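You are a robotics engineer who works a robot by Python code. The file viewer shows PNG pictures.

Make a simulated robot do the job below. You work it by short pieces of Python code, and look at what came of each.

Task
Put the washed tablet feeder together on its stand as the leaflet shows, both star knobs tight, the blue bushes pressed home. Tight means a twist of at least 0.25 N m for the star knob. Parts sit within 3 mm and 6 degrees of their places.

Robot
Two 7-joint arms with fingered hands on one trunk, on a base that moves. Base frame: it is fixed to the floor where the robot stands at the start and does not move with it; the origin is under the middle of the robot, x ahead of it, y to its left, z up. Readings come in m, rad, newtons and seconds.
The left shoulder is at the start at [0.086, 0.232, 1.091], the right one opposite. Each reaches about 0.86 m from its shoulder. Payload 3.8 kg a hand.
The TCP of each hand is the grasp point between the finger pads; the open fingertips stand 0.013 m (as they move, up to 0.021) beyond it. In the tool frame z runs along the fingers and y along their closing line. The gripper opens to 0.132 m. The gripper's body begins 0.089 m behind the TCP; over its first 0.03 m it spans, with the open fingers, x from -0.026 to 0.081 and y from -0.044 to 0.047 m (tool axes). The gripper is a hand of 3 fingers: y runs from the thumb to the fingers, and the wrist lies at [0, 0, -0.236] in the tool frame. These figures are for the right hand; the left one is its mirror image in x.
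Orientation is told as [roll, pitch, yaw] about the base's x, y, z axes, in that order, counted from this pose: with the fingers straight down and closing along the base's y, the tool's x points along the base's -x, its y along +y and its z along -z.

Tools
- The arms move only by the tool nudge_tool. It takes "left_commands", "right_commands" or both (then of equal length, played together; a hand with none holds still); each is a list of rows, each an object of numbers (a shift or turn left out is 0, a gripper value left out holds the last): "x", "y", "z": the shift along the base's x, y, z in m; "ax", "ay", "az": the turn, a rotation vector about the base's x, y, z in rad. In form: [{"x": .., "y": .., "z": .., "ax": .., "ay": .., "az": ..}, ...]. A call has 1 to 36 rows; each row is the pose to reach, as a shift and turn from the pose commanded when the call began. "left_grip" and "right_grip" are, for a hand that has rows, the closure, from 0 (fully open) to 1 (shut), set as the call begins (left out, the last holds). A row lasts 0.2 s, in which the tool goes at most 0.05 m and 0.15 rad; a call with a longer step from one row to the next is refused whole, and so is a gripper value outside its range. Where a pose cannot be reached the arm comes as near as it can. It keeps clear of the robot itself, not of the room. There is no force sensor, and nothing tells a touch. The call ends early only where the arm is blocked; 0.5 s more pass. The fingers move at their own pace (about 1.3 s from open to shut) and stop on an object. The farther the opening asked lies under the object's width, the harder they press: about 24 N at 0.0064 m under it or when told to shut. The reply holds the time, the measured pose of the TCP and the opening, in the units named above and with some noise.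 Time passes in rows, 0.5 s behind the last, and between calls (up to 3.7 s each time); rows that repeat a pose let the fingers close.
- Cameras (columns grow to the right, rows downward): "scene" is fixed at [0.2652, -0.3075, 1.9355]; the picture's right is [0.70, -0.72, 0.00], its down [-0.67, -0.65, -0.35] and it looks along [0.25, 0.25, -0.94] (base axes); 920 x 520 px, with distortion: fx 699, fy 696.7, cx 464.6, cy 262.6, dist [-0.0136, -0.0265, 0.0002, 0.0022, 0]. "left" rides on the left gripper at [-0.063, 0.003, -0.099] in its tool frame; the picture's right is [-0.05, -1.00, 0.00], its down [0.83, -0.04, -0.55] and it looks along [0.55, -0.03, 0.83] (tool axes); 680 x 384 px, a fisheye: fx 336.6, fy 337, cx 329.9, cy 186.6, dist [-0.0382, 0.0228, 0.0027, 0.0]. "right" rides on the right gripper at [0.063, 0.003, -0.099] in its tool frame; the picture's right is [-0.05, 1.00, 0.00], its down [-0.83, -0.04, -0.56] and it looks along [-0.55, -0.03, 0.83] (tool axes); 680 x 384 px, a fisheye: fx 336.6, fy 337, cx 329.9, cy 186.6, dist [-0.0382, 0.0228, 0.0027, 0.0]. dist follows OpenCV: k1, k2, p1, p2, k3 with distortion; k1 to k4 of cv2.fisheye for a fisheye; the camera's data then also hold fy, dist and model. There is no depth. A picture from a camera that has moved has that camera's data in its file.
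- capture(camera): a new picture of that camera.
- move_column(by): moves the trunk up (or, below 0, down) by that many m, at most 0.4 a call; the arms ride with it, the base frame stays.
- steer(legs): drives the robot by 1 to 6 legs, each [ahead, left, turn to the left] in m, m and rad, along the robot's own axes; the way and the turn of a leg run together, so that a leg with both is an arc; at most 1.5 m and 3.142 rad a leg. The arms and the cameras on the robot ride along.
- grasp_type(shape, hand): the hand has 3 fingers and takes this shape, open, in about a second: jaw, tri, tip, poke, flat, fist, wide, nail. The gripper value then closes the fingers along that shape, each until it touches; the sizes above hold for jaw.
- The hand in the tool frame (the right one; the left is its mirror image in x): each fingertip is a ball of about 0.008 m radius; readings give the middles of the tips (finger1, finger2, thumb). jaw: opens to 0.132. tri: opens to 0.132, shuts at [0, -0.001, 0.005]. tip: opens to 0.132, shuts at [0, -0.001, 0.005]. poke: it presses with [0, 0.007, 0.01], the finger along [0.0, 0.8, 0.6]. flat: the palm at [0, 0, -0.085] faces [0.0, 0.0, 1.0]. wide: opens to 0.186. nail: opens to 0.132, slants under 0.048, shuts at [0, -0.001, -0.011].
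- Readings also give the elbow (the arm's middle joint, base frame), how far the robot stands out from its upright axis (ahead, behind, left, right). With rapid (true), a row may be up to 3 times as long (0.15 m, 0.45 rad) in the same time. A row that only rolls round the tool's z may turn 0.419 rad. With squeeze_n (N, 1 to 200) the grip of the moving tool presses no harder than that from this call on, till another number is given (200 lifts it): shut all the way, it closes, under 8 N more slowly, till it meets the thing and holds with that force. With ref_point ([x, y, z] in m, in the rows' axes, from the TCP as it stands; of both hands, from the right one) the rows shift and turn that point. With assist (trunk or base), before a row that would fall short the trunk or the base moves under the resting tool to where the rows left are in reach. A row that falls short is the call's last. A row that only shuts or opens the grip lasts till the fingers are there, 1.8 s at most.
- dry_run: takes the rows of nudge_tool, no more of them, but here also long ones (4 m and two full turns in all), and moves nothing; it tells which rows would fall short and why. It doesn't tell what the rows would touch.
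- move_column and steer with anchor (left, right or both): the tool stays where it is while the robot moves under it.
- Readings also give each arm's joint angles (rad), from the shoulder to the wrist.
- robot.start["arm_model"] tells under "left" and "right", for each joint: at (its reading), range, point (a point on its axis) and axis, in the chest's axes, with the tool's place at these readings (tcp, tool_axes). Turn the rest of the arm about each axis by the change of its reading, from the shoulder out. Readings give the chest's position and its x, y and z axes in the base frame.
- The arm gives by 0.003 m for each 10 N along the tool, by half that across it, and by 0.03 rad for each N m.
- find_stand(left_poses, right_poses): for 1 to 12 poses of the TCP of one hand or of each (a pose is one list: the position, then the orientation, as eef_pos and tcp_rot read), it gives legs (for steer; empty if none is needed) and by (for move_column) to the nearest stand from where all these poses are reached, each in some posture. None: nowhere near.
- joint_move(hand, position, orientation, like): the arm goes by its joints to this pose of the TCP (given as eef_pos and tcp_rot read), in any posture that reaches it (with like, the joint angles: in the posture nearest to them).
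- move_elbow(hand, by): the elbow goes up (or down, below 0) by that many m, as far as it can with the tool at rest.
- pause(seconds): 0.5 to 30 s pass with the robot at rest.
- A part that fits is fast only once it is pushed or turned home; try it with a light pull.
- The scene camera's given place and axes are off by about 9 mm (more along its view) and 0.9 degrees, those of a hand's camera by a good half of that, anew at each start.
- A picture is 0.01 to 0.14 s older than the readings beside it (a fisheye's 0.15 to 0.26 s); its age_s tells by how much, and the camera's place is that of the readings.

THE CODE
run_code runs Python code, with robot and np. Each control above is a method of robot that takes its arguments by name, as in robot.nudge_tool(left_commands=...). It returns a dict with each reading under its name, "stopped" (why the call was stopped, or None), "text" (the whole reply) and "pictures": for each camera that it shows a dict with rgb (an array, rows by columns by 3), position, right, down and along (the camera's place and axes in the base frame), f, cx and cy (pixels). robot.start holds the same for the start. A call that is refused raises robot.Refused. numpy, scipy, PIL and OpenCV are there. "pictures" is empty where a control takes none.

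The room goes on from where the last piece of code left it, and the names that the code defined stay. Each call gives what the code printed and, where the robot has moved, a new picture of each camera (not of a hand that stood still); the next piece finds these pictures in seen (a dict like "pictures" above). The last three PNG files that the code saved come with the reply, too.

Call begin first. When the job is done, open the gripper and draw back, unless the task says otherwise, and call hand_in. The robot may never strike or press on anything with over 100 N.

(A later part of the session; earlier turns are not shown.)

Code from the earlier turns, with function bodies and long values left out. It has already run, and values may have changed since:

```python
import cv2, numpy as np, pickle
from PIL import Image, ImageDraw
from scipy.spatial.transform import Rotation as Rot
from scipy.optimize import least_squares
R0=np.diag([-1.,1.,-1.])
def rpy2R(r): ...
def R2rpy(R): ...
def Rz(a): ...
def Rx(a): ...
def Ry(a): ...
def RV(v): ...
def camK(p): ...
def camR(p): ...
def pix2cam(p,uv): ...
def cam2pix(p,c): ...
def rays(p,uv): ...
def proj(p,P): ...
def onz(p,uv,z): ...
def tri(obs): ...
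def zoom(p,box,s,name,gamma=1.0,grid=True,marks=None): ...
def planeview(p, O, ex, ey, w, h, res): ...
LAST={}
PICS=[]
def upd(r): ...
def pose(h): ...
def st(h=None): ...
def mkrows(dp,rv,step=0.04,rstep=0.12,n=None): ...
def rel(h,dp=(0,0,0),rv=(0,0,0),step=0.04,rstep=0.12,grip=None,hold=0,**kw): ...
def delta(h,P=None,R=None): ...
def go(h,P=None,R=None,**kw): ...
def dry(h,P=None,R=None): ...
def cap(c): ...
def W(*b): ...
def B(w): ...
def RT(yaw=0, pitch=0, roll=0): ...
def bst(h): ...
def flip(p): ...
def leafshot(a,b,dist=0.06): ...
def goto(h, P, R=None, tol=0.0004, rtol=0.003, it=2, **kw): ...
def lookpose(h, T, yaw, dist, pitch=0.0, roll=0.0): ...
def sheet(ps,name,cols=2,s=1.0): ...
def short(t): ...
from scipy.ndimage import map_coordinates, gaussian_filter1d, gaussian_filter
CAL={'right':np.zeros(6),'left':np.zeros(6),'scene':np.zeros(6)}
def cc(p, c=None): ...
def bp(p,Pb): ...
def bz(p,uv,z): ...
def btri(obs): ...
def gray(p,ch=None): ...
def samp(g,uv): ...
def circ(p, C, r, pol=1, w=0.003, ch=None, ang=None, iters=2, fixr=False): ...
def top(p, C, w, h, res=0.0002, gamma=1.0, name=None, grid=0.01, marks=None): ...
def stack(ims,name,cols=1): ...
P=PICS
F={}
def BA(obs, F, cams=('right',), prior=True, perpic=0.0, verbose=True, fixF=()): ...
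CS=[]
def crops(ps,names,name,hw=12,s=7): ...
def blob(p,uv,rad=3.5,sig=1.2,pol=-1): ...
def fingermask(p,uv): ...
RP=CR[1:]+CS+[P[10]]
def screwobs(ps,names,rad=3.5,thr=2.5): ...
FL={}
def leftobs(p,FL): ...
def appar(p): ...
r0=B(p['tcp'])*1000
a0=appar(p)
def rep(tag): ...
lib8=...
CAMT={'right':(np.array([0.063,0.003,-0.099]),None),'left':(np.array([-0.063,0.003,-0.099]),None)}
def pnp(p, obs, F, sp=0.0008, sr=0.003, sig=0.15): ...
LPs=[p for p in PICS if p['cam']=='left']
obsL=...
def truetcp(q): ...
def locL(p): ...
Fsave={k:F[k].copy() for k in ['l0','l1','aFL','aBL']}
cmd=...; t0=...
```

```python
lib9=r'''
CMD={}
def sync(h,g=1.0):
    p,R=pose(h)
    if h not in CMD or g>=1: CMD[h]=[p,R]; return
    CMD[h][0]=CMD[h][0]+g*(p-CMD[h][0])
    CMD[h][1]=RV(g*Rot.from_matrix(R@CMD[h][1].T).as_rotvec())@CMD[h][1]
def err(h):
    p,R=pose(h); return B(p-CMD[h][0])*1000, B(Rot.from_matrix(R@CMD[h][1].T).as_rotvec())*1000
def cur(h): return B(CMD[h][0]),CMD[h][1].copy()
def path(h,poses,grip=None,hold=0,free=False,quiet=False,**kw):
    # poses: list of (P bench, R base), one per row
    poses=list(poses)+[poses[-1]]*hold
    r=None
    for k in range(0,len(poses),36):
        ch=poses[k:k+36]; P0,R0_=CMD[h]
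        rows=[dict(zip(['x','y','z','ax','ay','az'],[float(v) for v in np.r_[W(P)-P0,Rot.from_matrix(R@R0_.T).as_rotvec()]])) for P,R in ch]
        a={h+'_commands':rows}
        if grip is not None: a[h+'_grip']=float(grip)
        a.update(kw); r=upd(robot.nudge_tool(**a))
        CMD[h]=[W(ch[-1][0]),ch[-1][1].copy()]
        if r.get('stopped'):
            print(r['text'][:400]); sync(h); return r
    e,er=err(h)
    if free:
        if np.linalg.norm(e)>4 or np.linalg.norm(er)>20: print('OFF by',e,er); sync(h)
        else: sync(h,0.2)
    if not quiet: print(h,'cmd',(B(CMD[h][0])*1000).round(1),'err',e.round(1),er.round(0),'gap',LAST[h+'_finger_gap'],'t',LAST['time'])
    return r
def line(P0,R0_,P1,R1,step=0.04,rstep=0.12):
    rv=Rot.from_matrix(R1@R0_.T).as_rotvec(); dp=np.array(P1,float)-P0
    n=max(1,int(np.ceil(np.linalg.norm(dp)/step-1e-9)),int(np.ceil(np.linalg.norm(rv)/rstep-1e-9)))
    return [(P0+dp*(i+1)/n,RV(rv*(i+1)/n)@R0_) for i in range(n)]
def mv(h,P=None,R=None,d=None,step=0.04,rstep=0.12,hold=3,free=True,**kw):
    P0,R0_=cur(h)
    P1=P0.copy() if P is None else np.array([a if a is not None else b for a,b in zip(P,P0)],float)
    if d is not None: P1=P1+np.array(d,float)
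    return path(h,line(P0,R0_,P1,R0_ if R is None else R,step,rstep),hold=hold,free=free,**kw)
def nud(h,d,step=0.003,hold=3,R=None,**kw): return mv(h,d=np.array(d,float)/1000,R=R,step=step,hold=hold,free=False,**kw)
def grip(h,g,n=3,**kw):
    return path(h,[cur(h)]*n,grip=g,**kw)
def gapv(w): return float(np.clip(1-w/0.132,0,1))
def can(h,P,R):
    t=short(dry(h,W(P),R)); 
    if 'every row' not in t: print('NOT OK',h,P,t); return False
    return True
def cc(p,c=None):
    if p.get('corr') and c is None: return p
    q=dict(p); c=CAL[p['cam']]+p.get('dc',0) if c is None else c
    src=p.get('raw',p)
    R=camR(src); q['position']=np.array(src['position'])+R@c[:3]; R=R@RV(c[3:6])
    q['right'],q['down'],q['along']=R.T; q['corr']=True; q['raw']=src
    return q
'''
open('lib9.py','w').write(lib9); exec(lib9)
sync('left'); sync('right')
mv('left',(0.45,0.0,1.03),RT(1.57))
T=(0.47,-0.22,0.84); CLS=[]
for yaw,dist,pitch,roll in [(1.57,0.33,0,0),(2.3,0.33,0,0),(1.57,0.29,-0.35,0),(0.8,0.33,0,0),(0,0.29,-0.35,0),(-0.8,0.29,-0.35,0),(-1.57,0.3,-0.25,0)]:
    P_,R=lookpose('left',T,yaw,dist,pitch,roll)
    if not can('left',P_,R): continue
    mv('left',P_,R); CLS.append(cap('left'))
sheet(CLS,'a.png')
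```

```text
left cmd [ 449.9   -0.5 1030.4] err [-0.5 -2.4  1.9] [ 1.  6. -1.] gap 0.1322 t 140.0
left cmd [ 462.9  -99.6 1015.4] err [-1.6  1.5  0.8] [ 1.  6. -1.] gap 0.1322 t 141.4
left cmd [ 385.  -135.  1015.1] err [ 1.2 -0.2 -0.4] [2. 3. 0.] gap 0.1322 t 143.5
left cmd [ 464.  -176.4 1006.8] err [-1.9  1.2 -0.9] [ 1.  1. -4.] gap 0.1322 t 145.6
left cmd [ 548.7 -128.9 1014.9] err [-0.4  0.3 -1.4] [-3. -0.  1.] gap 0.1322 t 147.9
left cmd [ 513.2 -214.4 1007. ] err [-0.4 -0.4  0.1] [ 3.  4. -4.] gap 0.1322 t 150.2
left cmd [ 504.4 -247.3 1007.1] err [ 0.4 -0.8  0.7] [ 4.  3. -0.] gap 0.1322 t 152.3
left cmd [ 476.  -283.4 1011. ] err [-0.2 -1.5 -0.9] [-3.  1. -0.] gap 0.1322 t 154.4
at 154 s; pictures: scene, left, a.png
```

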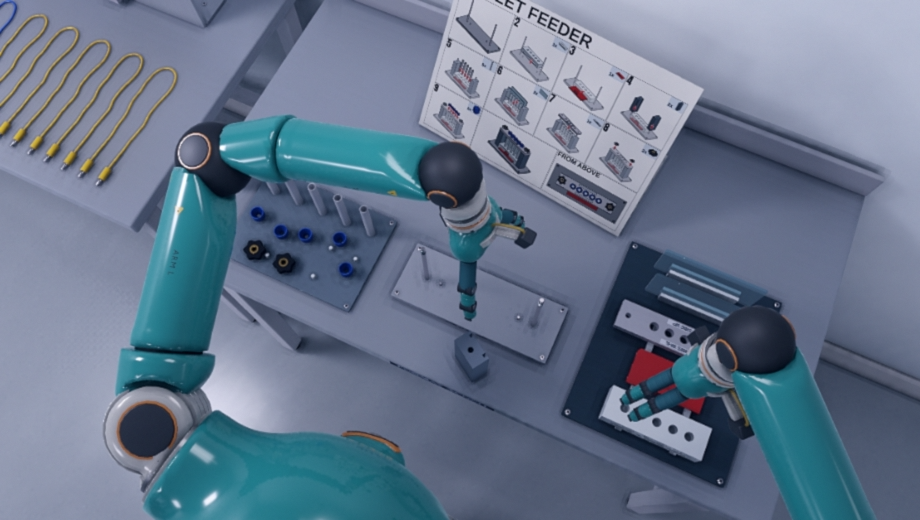

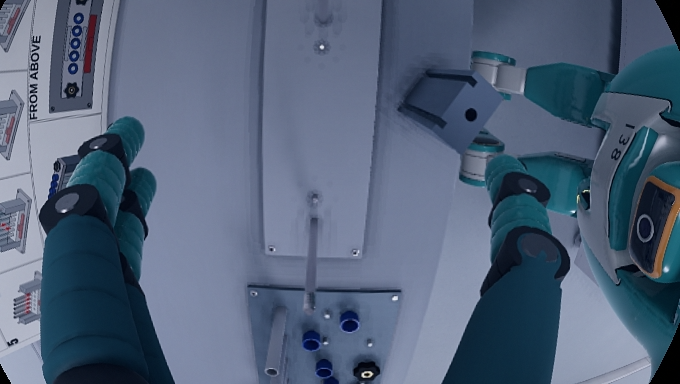

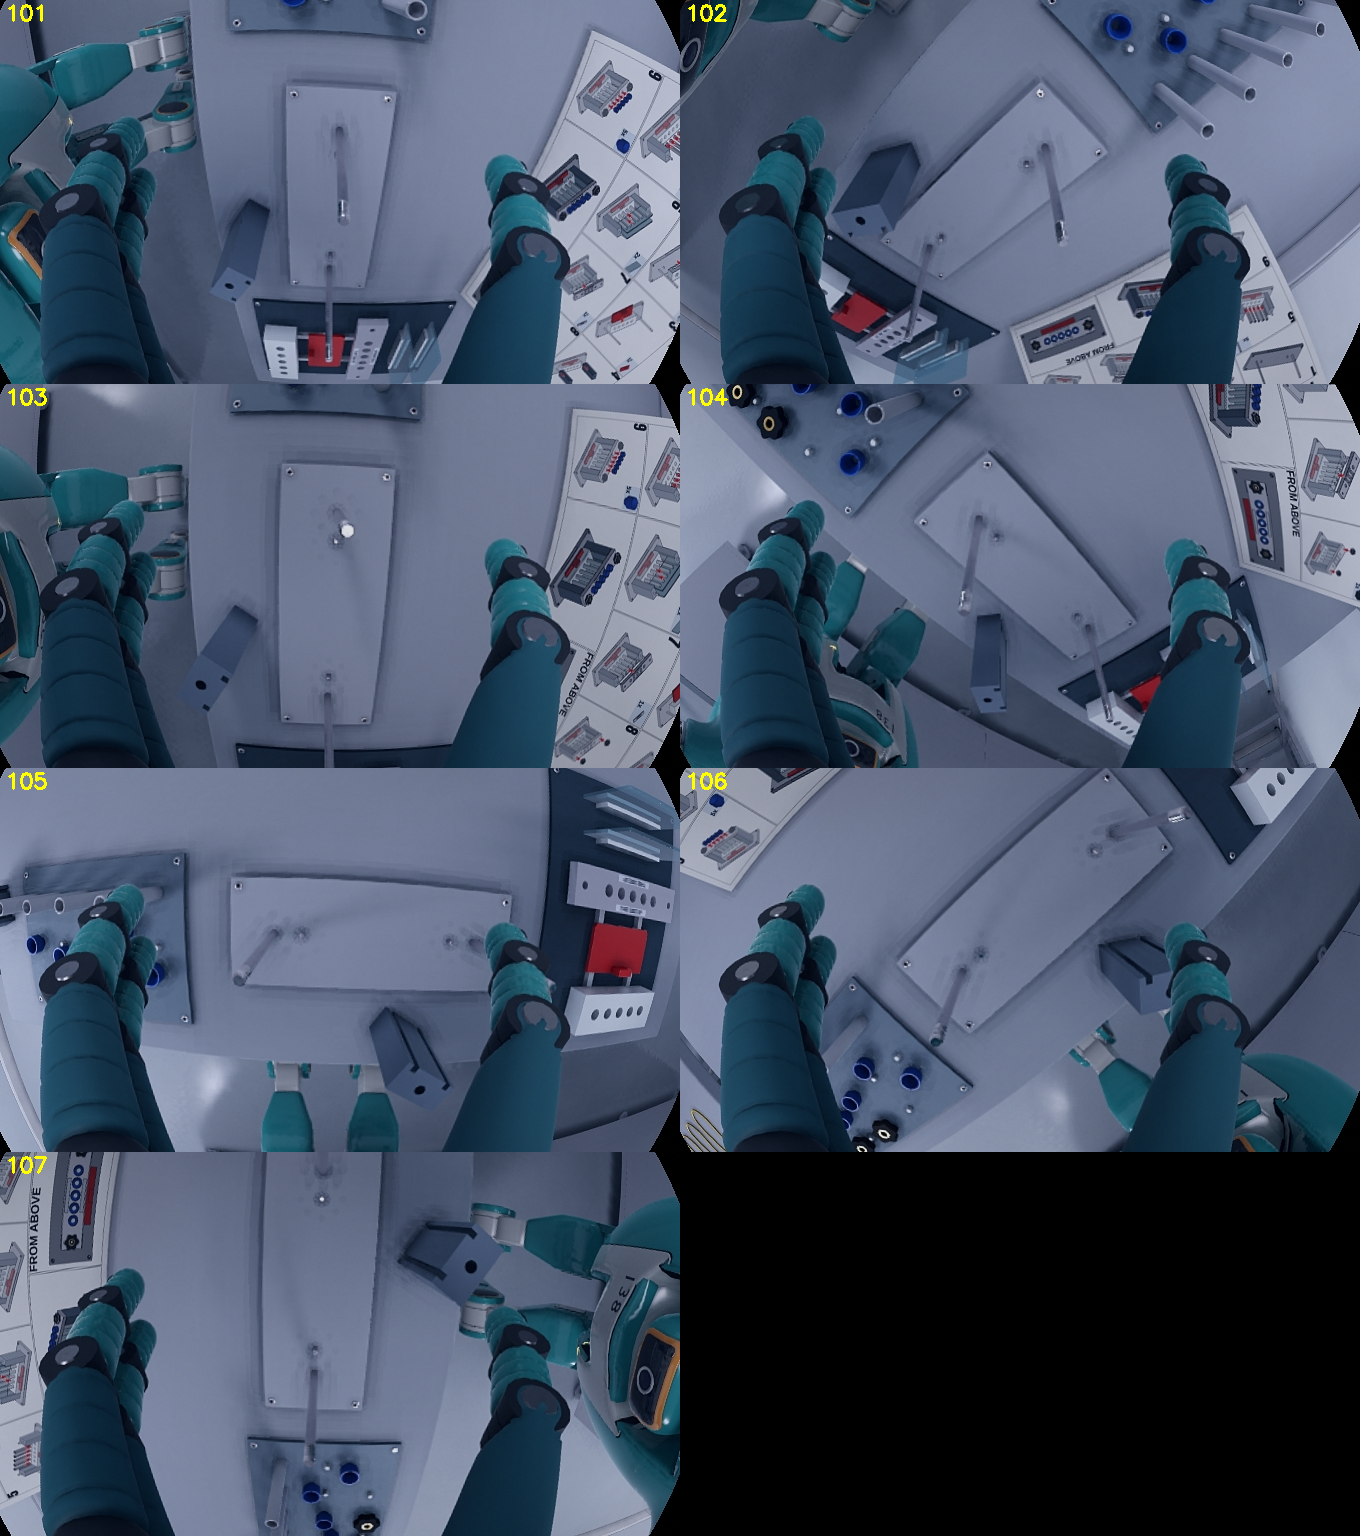

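```python
lib10=r'''
from scipy.sparse import lil_matrix
def BA2(obs,F,cams=('right','left'),sp=0.0007,sr=0.0012,sig=0.2,fixF=(),verbose=True,extra=None):
    names=sorted({o[1] for o in obs}-set(fixF)); pd={o[0]['id']:o[0] for o in obs}; pics=sorted(pd)
    nc=6*len(cams); nf=3*len(names)
    x0=np.concatenate([CAL[c] for c in cams]+[F[n] for n in names]+[pd[i].get('dc',np.zeros(6)) for i in pics])
    by={i:[o for o in obs if o[0]['id']==i] for i in pics}
    pre={i:(camR(pd[i]),np.array(pd[i]['position']),np.array([o[2] for o in by[i]]),np.array([o[3] for o in by[i]])[:,None]) for i in pics}
    def f(x,raw=False):
        res=[]; FF=dict(F); FF.update({n:x[nc+3*i:nc+3*i+3] for i,n in enumerate(names)})
        for j,i in enumerate(pics):
            p=pd[i]; R,o_,U,wt=pre[i]
            c=(x[6*cams.index(p['cam']):][:6] if p['cam'] in cams else CAL[p['cam']])+x[nc+nf+6*j:][:6]
            X=W(np.array([FF[o[1]] for o in by[i]]))
            d=cam2pix(p,(X-o_-R@c[:3])@(R@RV(c[3:])))-U
            res.append(d if raw else (d*wt).ravel()/sig)
        if raw: return res
        res.append(x[:nc]/np.tile([.004]*3+[.008]*3,len(cams)))
        res.append(x[nc+nf:]/np.tile([sp]*3+[sr]*3,len(pics)))
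        return np.concatenate(res)
    m=2*len(obs)+nc+6*len(pics); S=lil_matrix((m,len(x0)),dtype=int); r=0
    for j,i in enumerate(pics):
        for o in by[i]:
            if pd[i]['cam'] in cams: k=6*cams.index(pd[i]['cam']); S[r:r+2,k:k+6]=1
            if o[1] in names: k=nc+3*names.index(o[1]); S[r:r+2,k:k+3]=1
            S[r:r+2,nc+nf+6*j:nc+nf+6*j+6]=1; r+=2
    for k in range(nc): S[r,k]=1; r+=1
    for k in range(6*len(pics)): S[r,nc+nf+k]=1; r+=1
    from scipy.optimize._numdiff import approx_derivative, group_columns
    S=S.tocsr(); g=group_columns(S); x=x0.copy()
    for it in range(12):
        rr=f(x); J=approx_derivative(f,x,method='2-point',abs_step=1e-6,sparsity=(S,g)).toarray()
        w=np.ones(m); w[:2*len(obs)]=1/np.sqrt(1+(rr[:2*len(obs)]/(6 if it<3 else 2))**2)
        H=(J*w[:,None]).T@(J*w[:,None]); dx=-np.linalg.solve(H+np.eye(len(x))*1e1,(J*w[:,None]).T@(rr*w)); x=x+dx
        if it>3 and np.abs(dx).max()<2e-6: break
    sd=np.sqrt(np.diag(np.linalg.inv(H+np.eye(len(x))*1e1)))
    for k,c in enumerate(cams): CAL[c]=x[6*k:6*k+6].copy()
    for i,n in enumerate(names): F[n]=x[nc+3*i:nc+3*i+3].copy()
    for j,i in enumerate(pics): pd[i]['dc']=x[nc+nf+6*j:][:6].copy()
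    rs=f(x,True); good=[]
    for i,r in zip(pics,rs):
        for o,d in zip(by[i],r):
            if np.linalg.norm(d)<0.9: good.append(o)
    if verbose:
        for k,c in enumerate(cams): print(c,'CAL',CAL[c]*1000,'sd',(sd[6*k:6*k+6]*1000).round(2))
        d=x[nc+nf:].reshape(-1,6); print('per-pic sd',(d.std(0)*1000).round(2),'median px',np.median(np.linalg.norm(np.vstack(rs),axis=1)).round(3),'outliers',len(obs)-len(good),'of',len(obs))
    return good
'''
open('lib10.py','w').write(lib10); exec(lib10)
F.update({k:v.copy() for k,v in FL.items() if k not in('aFL','aBL')})
F['aFL']=Fsave['aFL']; F['aBL']=Fsave['aBL']
for k in ['s0','s1','s2','s3']: F[k][2]=0.808
LP2=LPs[:12]+CLS
SN=['aFL','aBL','aFR','aBR','s0','s1','s2','s3','l0','l1','l2','l3']
for it in range(3):
    obs=[]
    for p in RP+LP2:
        obs+=screwobs([p],SN,rad=3.5 if it==0 else 1.5)
        for n,r0,ch in [('w%d'%i,0.0071,None) for i in range(5)]+[('t0',.0043,None),('t6',.0043,None),('hA',.0045,None),('hB',.0045,None),('k0',.0042,(1,0,0)),('k1',.0042,(1,0,0))]+[('u%d'%i,0.0047,None) for i in range(5)]:
            dv=B(p['position'])-F[n]; dist=np.linalg.norm(dv)
            if dist>0.38 or dv[2]/dist<0.55: continue
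            uv=bp(p,F[n])[0]
            if not(5<uv[0]<675 and 5<uv[1]<379) or fingermask(p,uv): continue
            c=circ(p,F[n],r0,ch=ch)
            if c is None or c[2]>0.2 or abs(c[1]-r0)>0.0008 or c[3]<0.8: continue
            obs.append((p,n,bp(p,c[0])[0],1))
    good=BA2(obs,F); good=BA2(good,F,verbose=False)
for n in sorted({o[1] for o in good}): print(n,(F[n]*1000).round(2),sum(o[1]==n for o in good))
GOOD=good
```

```text
right CAL [ -0.6661  -0.6615   3.4146  -6.7024 -12.5373  -8.6119] sd [0.24 0.42 0.68 0.63 0.63 0.67]
left CAL [ 5.0042  1.683   0.9418 -6.6621  1.3825  8.6653] sd [0.22 0.38 0.7  0.56 0.54 0.66]
per-pic sd [0.47 0.52 0.62 0.64 0.87 0.96] median px 0.137 outliers 12 of 336
right CAL [ -0.6113  -0.5901   3.4333  -6.4467 -12.7201  -8.5696] sd [0.24 0.42 0.68 0.62 0.63 0.67]
left CAL [ 5.0247  1.6524  0.9452 -6.7601  1.3095  8.6354] sd [0.22 0.38 0.7  0.57 0.54 0.66]
per-pic sd [0.46 0.52 0.65 0.62 0.88 0.96] median px 0.132 outliers 1 of 330
right CAL [ -0.5809  -0.589    3.443   -6.3962 -12.8382  -8.6391] sd [0.24 0.42 0.68 0.61 0.61 0.66]
left CAL [ 5.037   1.6632  0.9689 -6.6986  1.2642  8.6236] sd [0.22 0.38 0.7  0.57 0.54 0.66]
per-pic sd [0.47 0.52 0.63 0.63 0.88 0.96] median px 0.132 outliers 2 of 331
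aBL [ 522.86 -138.88  816.58] 20
aBR [ 520.64 -402.85  816.36] 16
aFL [ 434.73 -138.17  816.41] 21
aFR [ 432.62 -402.16  816.35] 16
hA [ 374.99 -299.13  910.49] 12
hB [512.62 233.55 910.57] 2
k0 [401.76  59.97 821.72] 11
k1 [402.2  117.94 821.92] 9
l0 [380.4  -69.61 808.13] 20
l1 [548.27 -71.21 808.63] 21
l2 [382.46 170.41 807.88] 12
l3 [550.56 168.85 808.04] 12
s0 [ 369.07 -472.77  808.19] 9
s1 [ 682.39 -475.06  809.46] 5
s2 [ 367.33 -725.98  809.24] 5
s3 [ 680.56 -728.67  809.24] 4
t0 [ 551.87 -504.1   829.09] 11
t6 [ 550.34 -697.86  829.39] 8
u0 [516.43 -46.78 906.18] 14
u1 [516.89   1.18 906.08] 15
u2 [517.37  49.15 906.1 ] 14
u3 [517.76  97.16 906.03] 12
u4 [518.23 145.14 906.05] 11
w0 [ 403.65 -547.99  845.53] 10
w1 [ 403.45 -573.98  845.6 ] 10
w2 [ 403.26 -599.92  845.57] 10
w3 [ 403.07 -625.87  845.58] 10
w4 [ 402.9  -651.82  845.6 ] 9
at 154 s; pictures: none, as the robot has not moved
```

```python
Fw={k:W(v) for k,v in F.items()}
TH=0.3308; RB=Rz(TH)
F={k:B(v) for k,v in Fw.items()}
SC=np.mean([F[k] for k in ['aFL','aBL','aFR','aBR']],0); print('stand centre',SC,[((F[k]-SC)*1000).round(2) for k in ['aFL','aBL','aFR','aBR']])
lib11=r'''
def edgepts(p,segs,w=3.0,sp=4.0,thr=1.5,mask=True,ch=None):
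    # segs: list of (A,B,pol) in bench frame. pol: +1 brighter on the left-normal side in picture, 0 any. returns list of (seg index, t, uv, normal, strength)
    pc=cc(p); im=p['rgb'].astype(float); H,Wd=im.shape[:2]; out=[]
    chans=[im[...,k] for k in range(3)] if ch is None else [im@np.array(ch,float)]
    teal=((im[...,1]>1.5*im[...,0]+4)&(im[...,1]>0.8*im[...,2])).astype(np.uint8)
    if mask: teal=cv2.dilate(teal,np.ones((7,7),np.uint8))
    ss=np.arange(-w-1.5,w+1.51,0.25)
    for k,sg in enumerate(segs):
        A,Bq=np.array(sg[0]),np.array(sg[1])
        e=proj(pc,W(np.array([A,Bq]))); n=int(np.clip(np.linalg.norm(e[1]-e[0])/sp,1,40))
        t=(np.arange(n)+0.5)/n
        X=A+(Bq-A)*t[:,None]; u=proj(pc,W(X)); u2=proj(pc,W(X+(Bq-A)*1e-3)); tg=u2-u; tg/=np.linalg.norm(tg,axis=1,keepdims=True)+1e-12
        nr=np.c_[-tg[:,1],tg[:,0]]
        for i in range(n):
            if not(w+3<u[i,0]<Wd-w-4 and w+3<u[i,1]<H-w-4): continue
            if mask and teal[int(u[i,1]),int(u[i,0])]: continue
            pr=np.array([np.mean([samp(c,u[i]+ss[:,None]*nr[i]+o*tg[i]) for o in(-1,0,1)],0) for c in chans])
            d=gaussian_filter1d(pr,2.0,axis=1,order=1,mode='nearest')*4
            if len(sg)>2 and sg[2] is not None:
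                # sg[2]: (bench point on the side, +1 if that side is brighter / -1 darker)
                side=np.sign((proj(pc,W(X[i]+np.array(sg[2][0])*1e-3))[0]-u[i])@nr[i])
                m=np.clip(d.mean(0)*side*sg[2][1],0,None)
            else: m=np.sqrt((d**2).mean(0))
            m[:6]=0; m[-6:]=0; j=m.argmax()
            if m[j]<thr or j<=6 or j>=len(ss)-7: continue
            o=0.5*(m[j-1]-m[j+1])/(m[j-1]-2*m[j]+m[j+1]-1e-12)
            out.append((k,t[i],u[i]+nr[i]*(ss[j]+o*0.25),nr[i],m[j]))
    return out
def fitedges(ps,model,x0,prior=None,ws=(4,2.5,1.5),verbose=True,**kw):
    # model(x,p)-> segs ; x in mm / mrad units
    x=np.array(x0,float); x00=x.copy()
    for w in ws:
        E=[edgepts(p,model(x,p),w=w,**kw) for p in ps]
        pre=[(cc(p),np.array([e[0] for e in Ep],int),np.array([e[1] for e in Ep]),np.array([e[2] for e in Ep]),np.array([e[3] for e in Ep])) for p,Ep in zip(ps,E)]
        def f(x):
            r=[]
            for p,(pc,k,t,uv,nr) in zip(ps,pre):
                if len(k)==0: continue
                sg=model(x,p); A=np.array([s[0] for s in sg])[k]; Bq=np.array([s[1] for s in sg])[k]
                r.append(((proj(pc,W(A+(Bq-A)*t[:,None]))-uv)*nr).sum(1)/0.3)
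            r.append((x-x00)/(np.array(prior,float) if prior is not None else 20.))
            return np.concatenate(r)
        s=least_squares(f,x,loss='cauchy' if w<3 else 'soft_l1',f_scale=1.0 if w<3 else 2.0,diff_step=None); x=s.x
    sd=np.sqrt(np.diag(np.linalg.pinv(s.jac.T@s.jac)))
    if verbose: print('fit',x.round(2),'sd',sd.round(2),'n',len(s.fun)-len(x),'med px',(np.median(np.abs(s.fun[:-len(x)]))*0.3).round(2))
    fitedges.E=E
    return x
def draw(p,segs,box=None,s=3,name=None,gamma=0.8,pts=None,extra=None):
    uvs=[bp(p,np.array(g[0])+(np.array(g[1])-np.array(g[0]))*np.linspace(0,1,12)[:,None]) for g in segs]
    H,Wd=p['rgb'].shape[:2]
    if box is None:
        a=np.vstack(uvs); box=(int(max(a[:,0].min()-15,0)),int(max(a[:,1].min()-15,0)),int(min(a[:,0].max()+15,Wd)),int(min(a[:,1].max()+15,H)))
    I=zoom(p,box,s,None,gamma=gamma,marks=extra); D=ImageDraw.Draw(I)
    for u in uvs:
        q=(u-np.array(box[:2])+0.5)*s
        for i in range(0,11,2): D.line([tuple(q[i]),tuple(q[i+1])],fill=(255,255,0))
    if pts is not None:
        for e in pts:
            X,Y=(e[2]-np.array(box[:2])+0.5)*s; D.ellipse([X-1,Y-1,X+1,Y+1],fill=(0,255,0))
    if name: I.save(name)
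    return I
def boxsegs(C,R,size,p,bottom=True,inset=0.0015,vert=True):
    # C: centre of the top face (bench, m), R: axes in bench frame, size (lx,ly,lz) m ; visible edges as seen by p
    cam=B(cc(p)['position']); lx,ly,lz=size; c=R.T@(cam-C)
    cs=[np.array(v) for v in[(-lx/2,-ly/2),(lx/2,-ly/2),(lx/2,ly/2),(-lx/2,ly/2)]]
    vis=[c[1]<-ly/2-0.01,c[0]>lx/2+0.01,c[1]>ly/2+0.01,c[0]<-lx/2-0.01]
    out=[]
    def add(a,b,ok=True):
        a=np.array(a);b=np.array(b); d=(b-a)/np.linalg.norm(b-a)
        if ok: out.append((C+R@(a+d*inset),C+R@(b-d*inset)))
    for i in range(4): add(np.r_[cs[i],0],np.r_[cs[(i+1)%4],0])
    key=(p['id'],round(lx,1),round(ly,1),tuple(np.round(C,1)))
    for i in range(4):
        add(np.r_[cs[i],-lz],np.r_[cs[(i+1)%4],-lz],bottom and vis[i])
        add(np.r_[cs[i],0],np.r_[cs[i],-lz],vert and (vis[i] or vis[i-1]))
    return out
'''
open('lib11.py','w').write(lib11); exec(lib11)
wc=np.mean([F['w%d'%i] for i in range(5)],0); print(wc,(F['w0']-F['w4']))
stack([top(P[i],wc,0.2,0.08,0.0003) for i in (13,17,16,21)],'a.png',cols=2)
stack([top(P[i],(SC[0],SC[1],0.8145),0.32,0.13,0.0005) for i in (24,25,103,105)],'b.png',cols=2)
zoom(P[13],(150,10,430,210),5,'c.png')
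```

```text
stand centre [ 0.4799 -0.2666  0.8164] [array([-44.06, 131.99,  -0.01]), array([ 44.07, 132.  ,   0.15]), array([ -44.01, -132.02,   -0.08]), array([  44.01, -131.98,   -0.06])]
[ 0.4082 -0.5966  0.8456] [-0.0001  0.1038 -0.0001]
at 154 s; pictures: a.png, b.png, c.png
```

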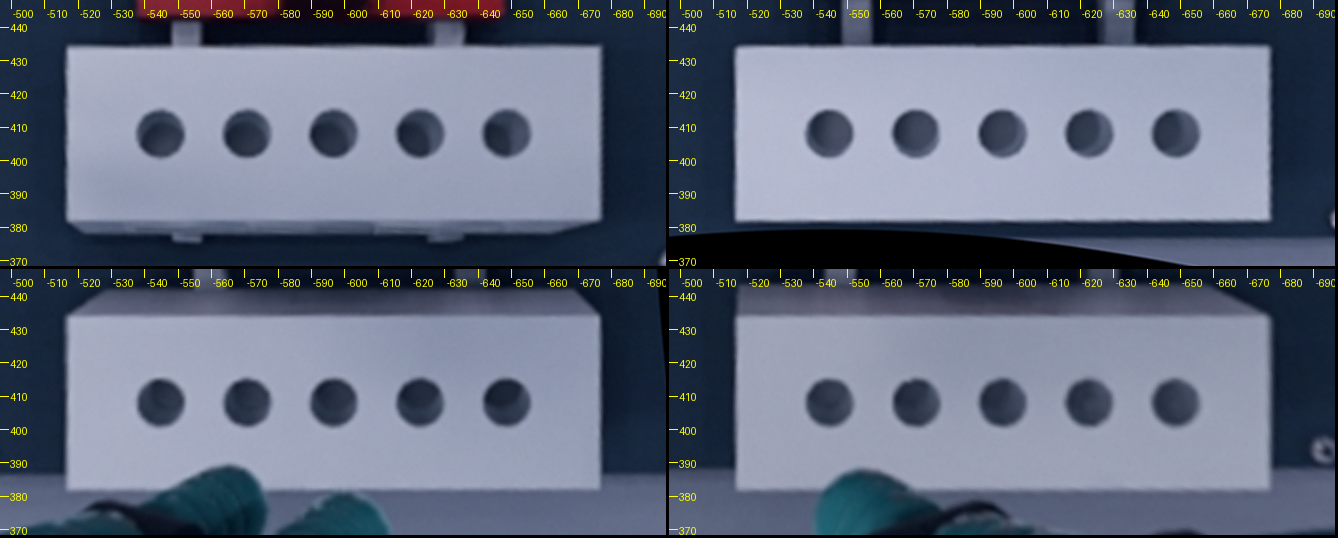

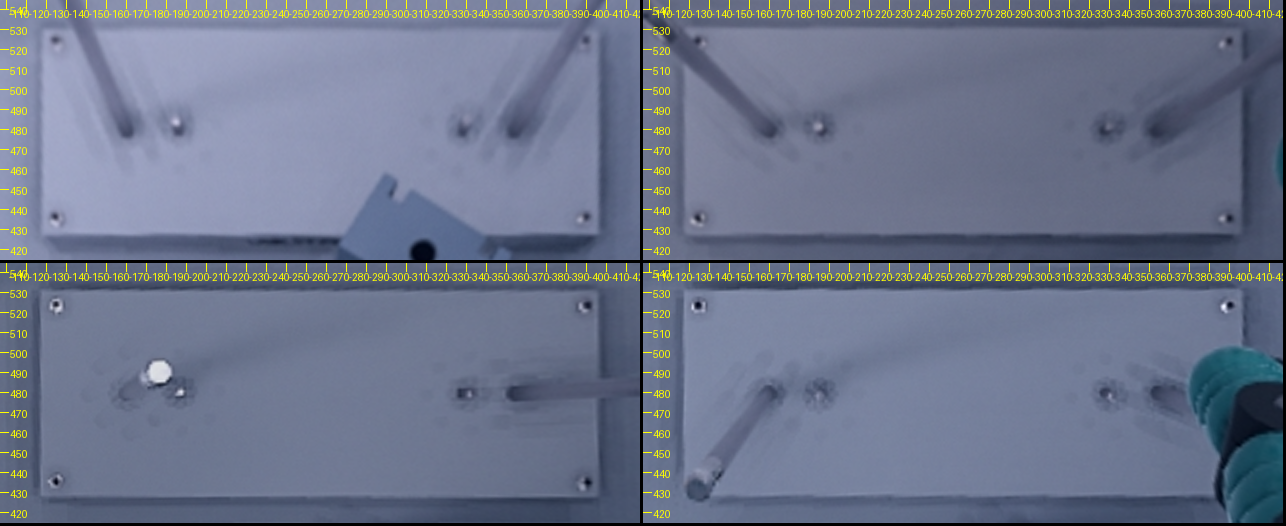

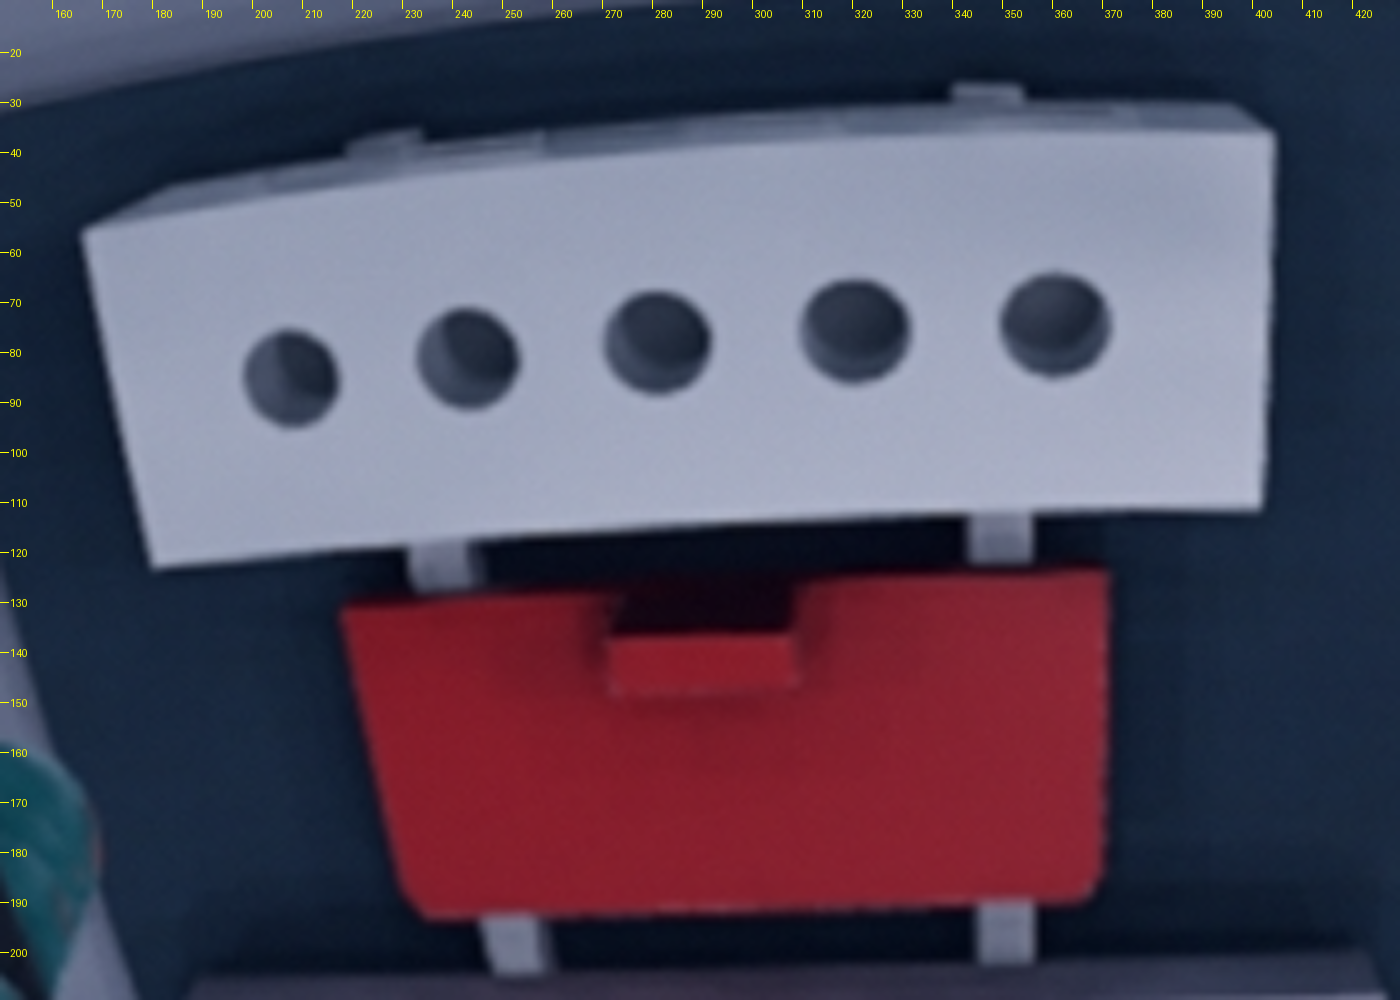

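```python
def boxmodel(x,p,**kw): return boxsegs(np.array(x[:3])/1000,Rz(x[3]/1000),np.array(x[4:7])/1000,p,**kw)
# freeze visibility by using fixed topology from the initial guess
def mkbox(x0,**kw):
    cache={}
    def m(x,p):
        x=np.array(x); C=x[:3]/1000; R=Rz(x[3]/1000); sz=x[4:7]/1000
        if p['id'] not in cache:
            C0=np.array(x0[:3])/1000; R0_=Rz(x0[3]/1000); s0=np.array(x0[4:7])/1000
            cache[p['id']]=[(R0_.T@(a-C0)/s0,R0_.T@(b-C0)/s0) for a,b in boxsegs(C0,R0_,s0,p,**kw)]
        return [(C+R@(a*sz),C+R@(b*sz)) for a,b in cache[p['id']]]
    return m
x0=[408.2,-596.6,845.6,0,52,160,30]; m=mkbox(x0); XW=fitedges([P[i] for i in (12,13,14,15,16,17,18,19,20,21)],m,x0)
ims=[draw(P[i],m(XW,P[i]),s=3) for i in (18,19,20,21)]; stack(ims,'a.png',cols=2)
x0=[479.9,-266.6,814.5,0,104,280,12]; m=mkbox(x0); ps=CS+CLS+[P[12]]; XS=fitedges(ps,m,x0)
ims=[draw(P[i],m(XS,P[i]),s=2) for i in (12,24,23,102)]; stack(ims,'b.png',cols=2)
stack([top(P[i],F['hA'],0.09,0.09,0.0002) for i in (24,25,26,27,107,103)],'c.png',cols=3)
```

```text
fit [ 408.21 -596.57  845.74    0.71   52.34  160.17   29.94] sd [0.01 0.02 0.03 0.24 0.02 0.04 0.09] n 1342 med px 0.13
fit [ 479.84 -266.49  813.34    0.49  103.61  279.88   -0.14] sd [0.01 0.02 0.04 0.17 0.03 0.04 0.13] n 2030 med px 0.17
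at 154 s; pictures: a.png, b.png, c.png
```

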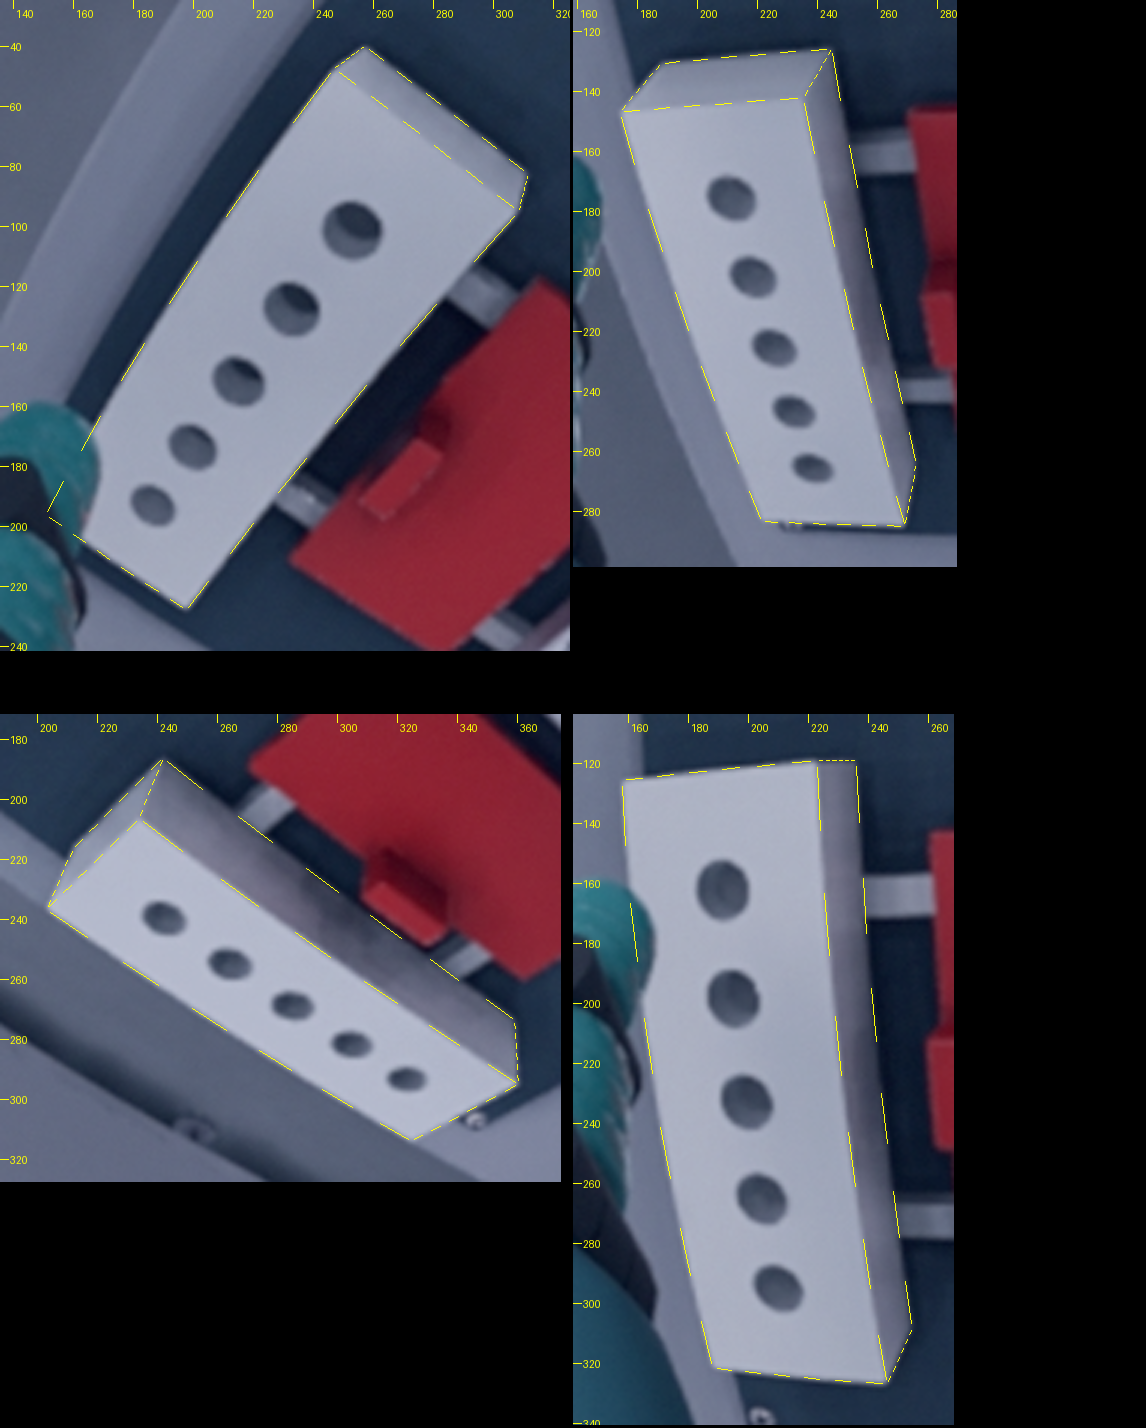

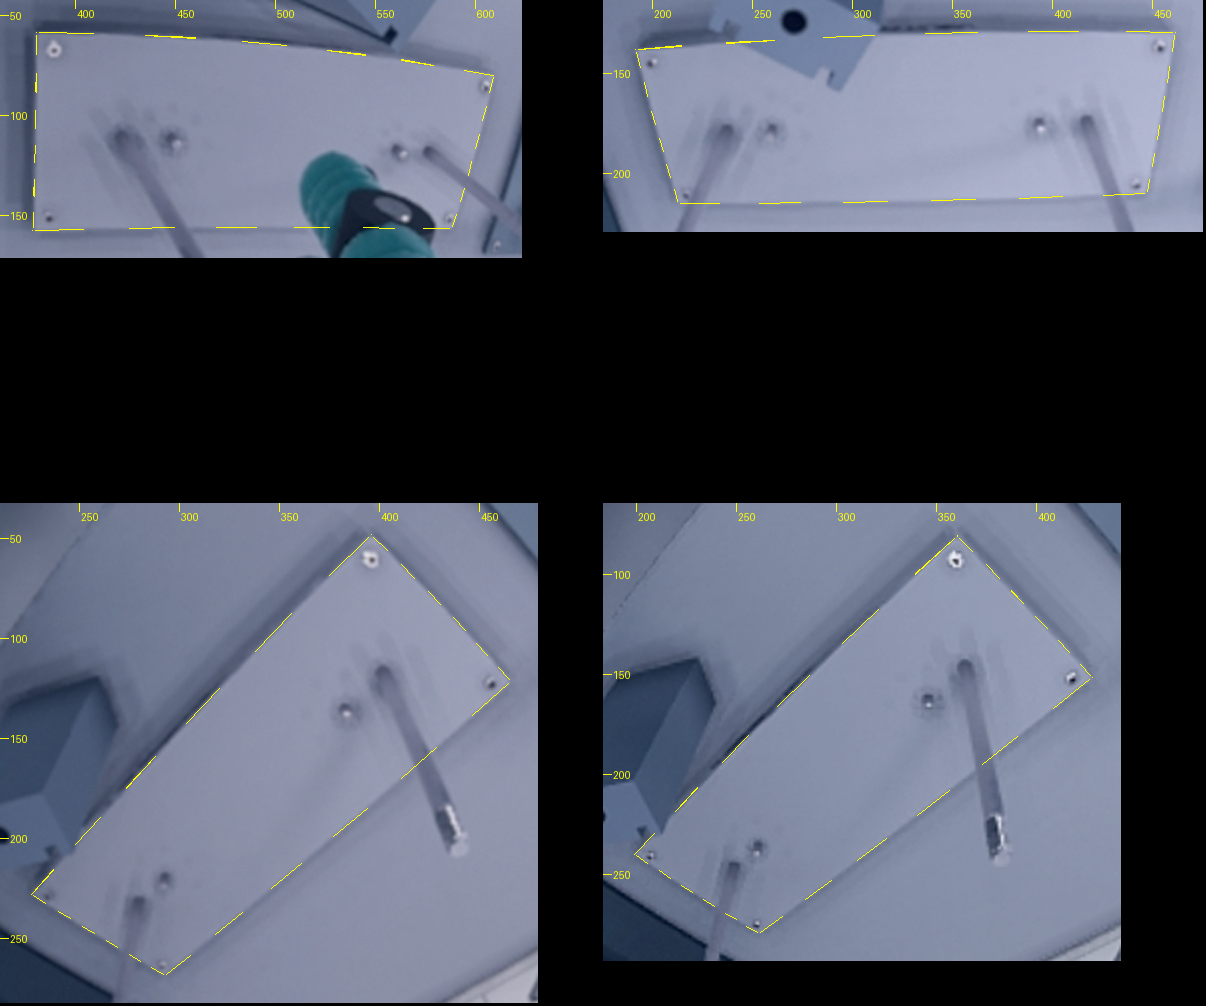

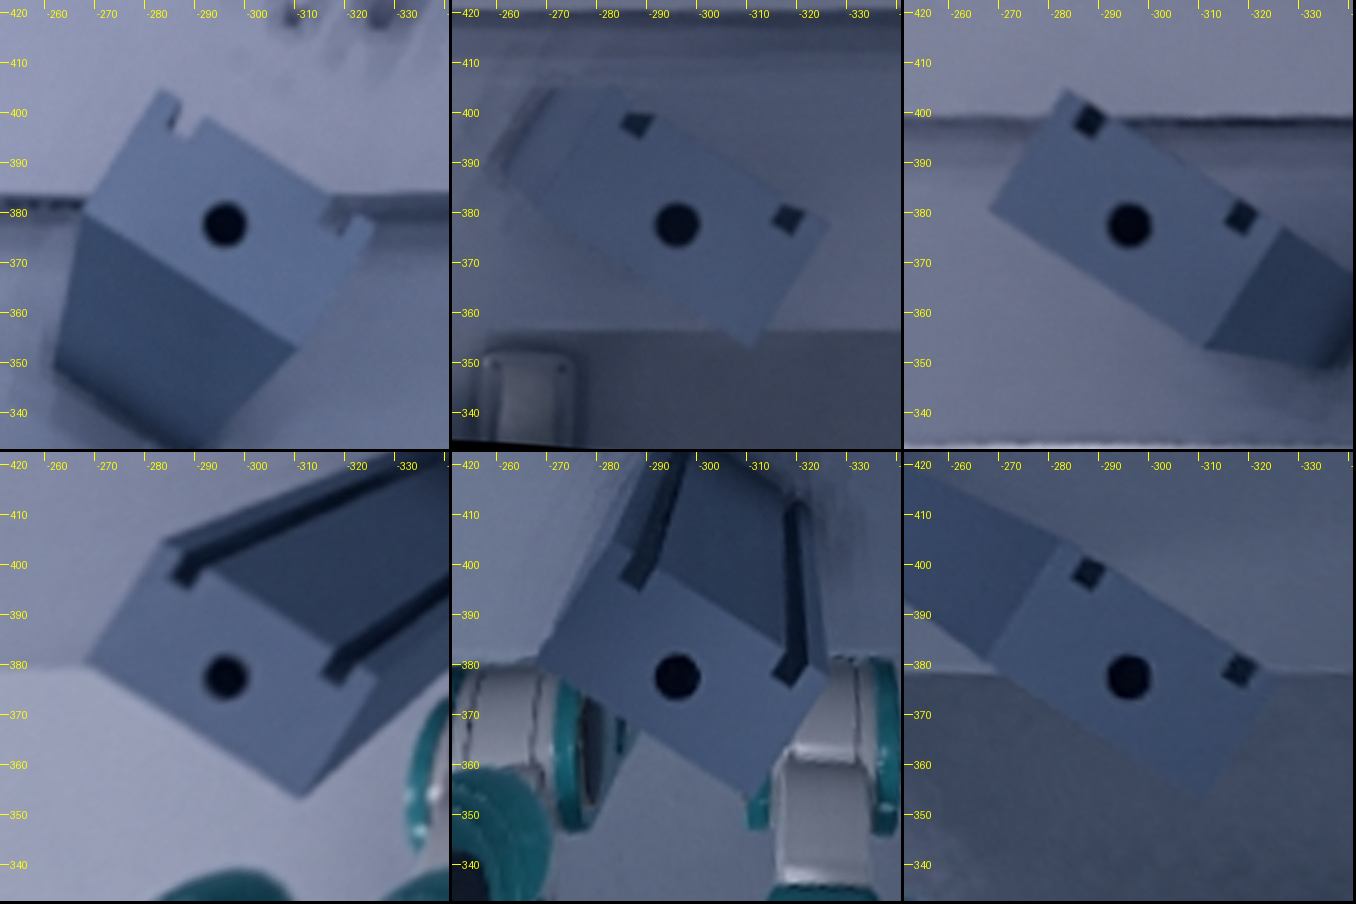

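```python
ZS=0.8134; SX,SY=0.47987,-0.26655
mv('left',(0.45,-0.12,1.06),RT(0))
R=RB@Rz(1.57)@Ry(0.75)@R0
if can('left',(0.45,-0.24,1.08),R): mv('left',(0.45,-0.24,1.08),R)
mv('right',(0.45,-0.42,1.03),RT(1.57))
ims=[]; own=[]
for g in [0,0.55,0.88]:
    grip('right',g,n=6); print(LAST['right_fingertips']); p=cap('left'); ims.append(p); own.append(cap('right'))
sheet(ims+own,'a.png',cols=3)
zoom(ims[1],(180,60,500,384),4,'b.png')
```

```text
left cmd [ 450.  -120.  1060.1] err [-0.1 -0.   0.3] [4. 1. 3.] gap 0.1322 t 157.9
left cmd [ 449.9 -240.1 1079.9] err [-0.5 -0.7 -0.3] [ 0. -0. -2.] gap 0.1322 t 161.6
right cmd [ 449.8 -420.3 1030.5] err [-1.  -1.6  2.6] [-5. -6.  6.] gap 0.1323 t 163.7
right cmd [ 449.8 -420.3 1030.5] err [-0.8 -1.5  2.1] [-1. -4.  3.] gap 0.1323 t 165.0
[[0.0121, 0.0735, 0.0052], [-0.0124, 0.074, 0.005], [-0.0008, -0.0751, 0.0043]]
right cmd [ 449.8 -420.3 1030.5] err [-0.8 -1.5  2.1] [-1. -4.  3.] gap 0.0589 t 167.8
[[0.012, 0.0368, 0.0047], [-0.0117, 0.0373, 0.0046], [-0.0003, -0.0393, 0.0041]]
right cmd [ 449.8 -420.3 1030.5] err [-0.8 -1.5  2.1] [-1. -4.  3.] gap 0.0153 t 170.2
[[0.0117, 0.0158, 0.005], [-0.0121, 0.0155, 0.0049], [0.0001, -0.0169, 0.0044]]
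at 170 s; pictures: scene, right, left, b.png
```

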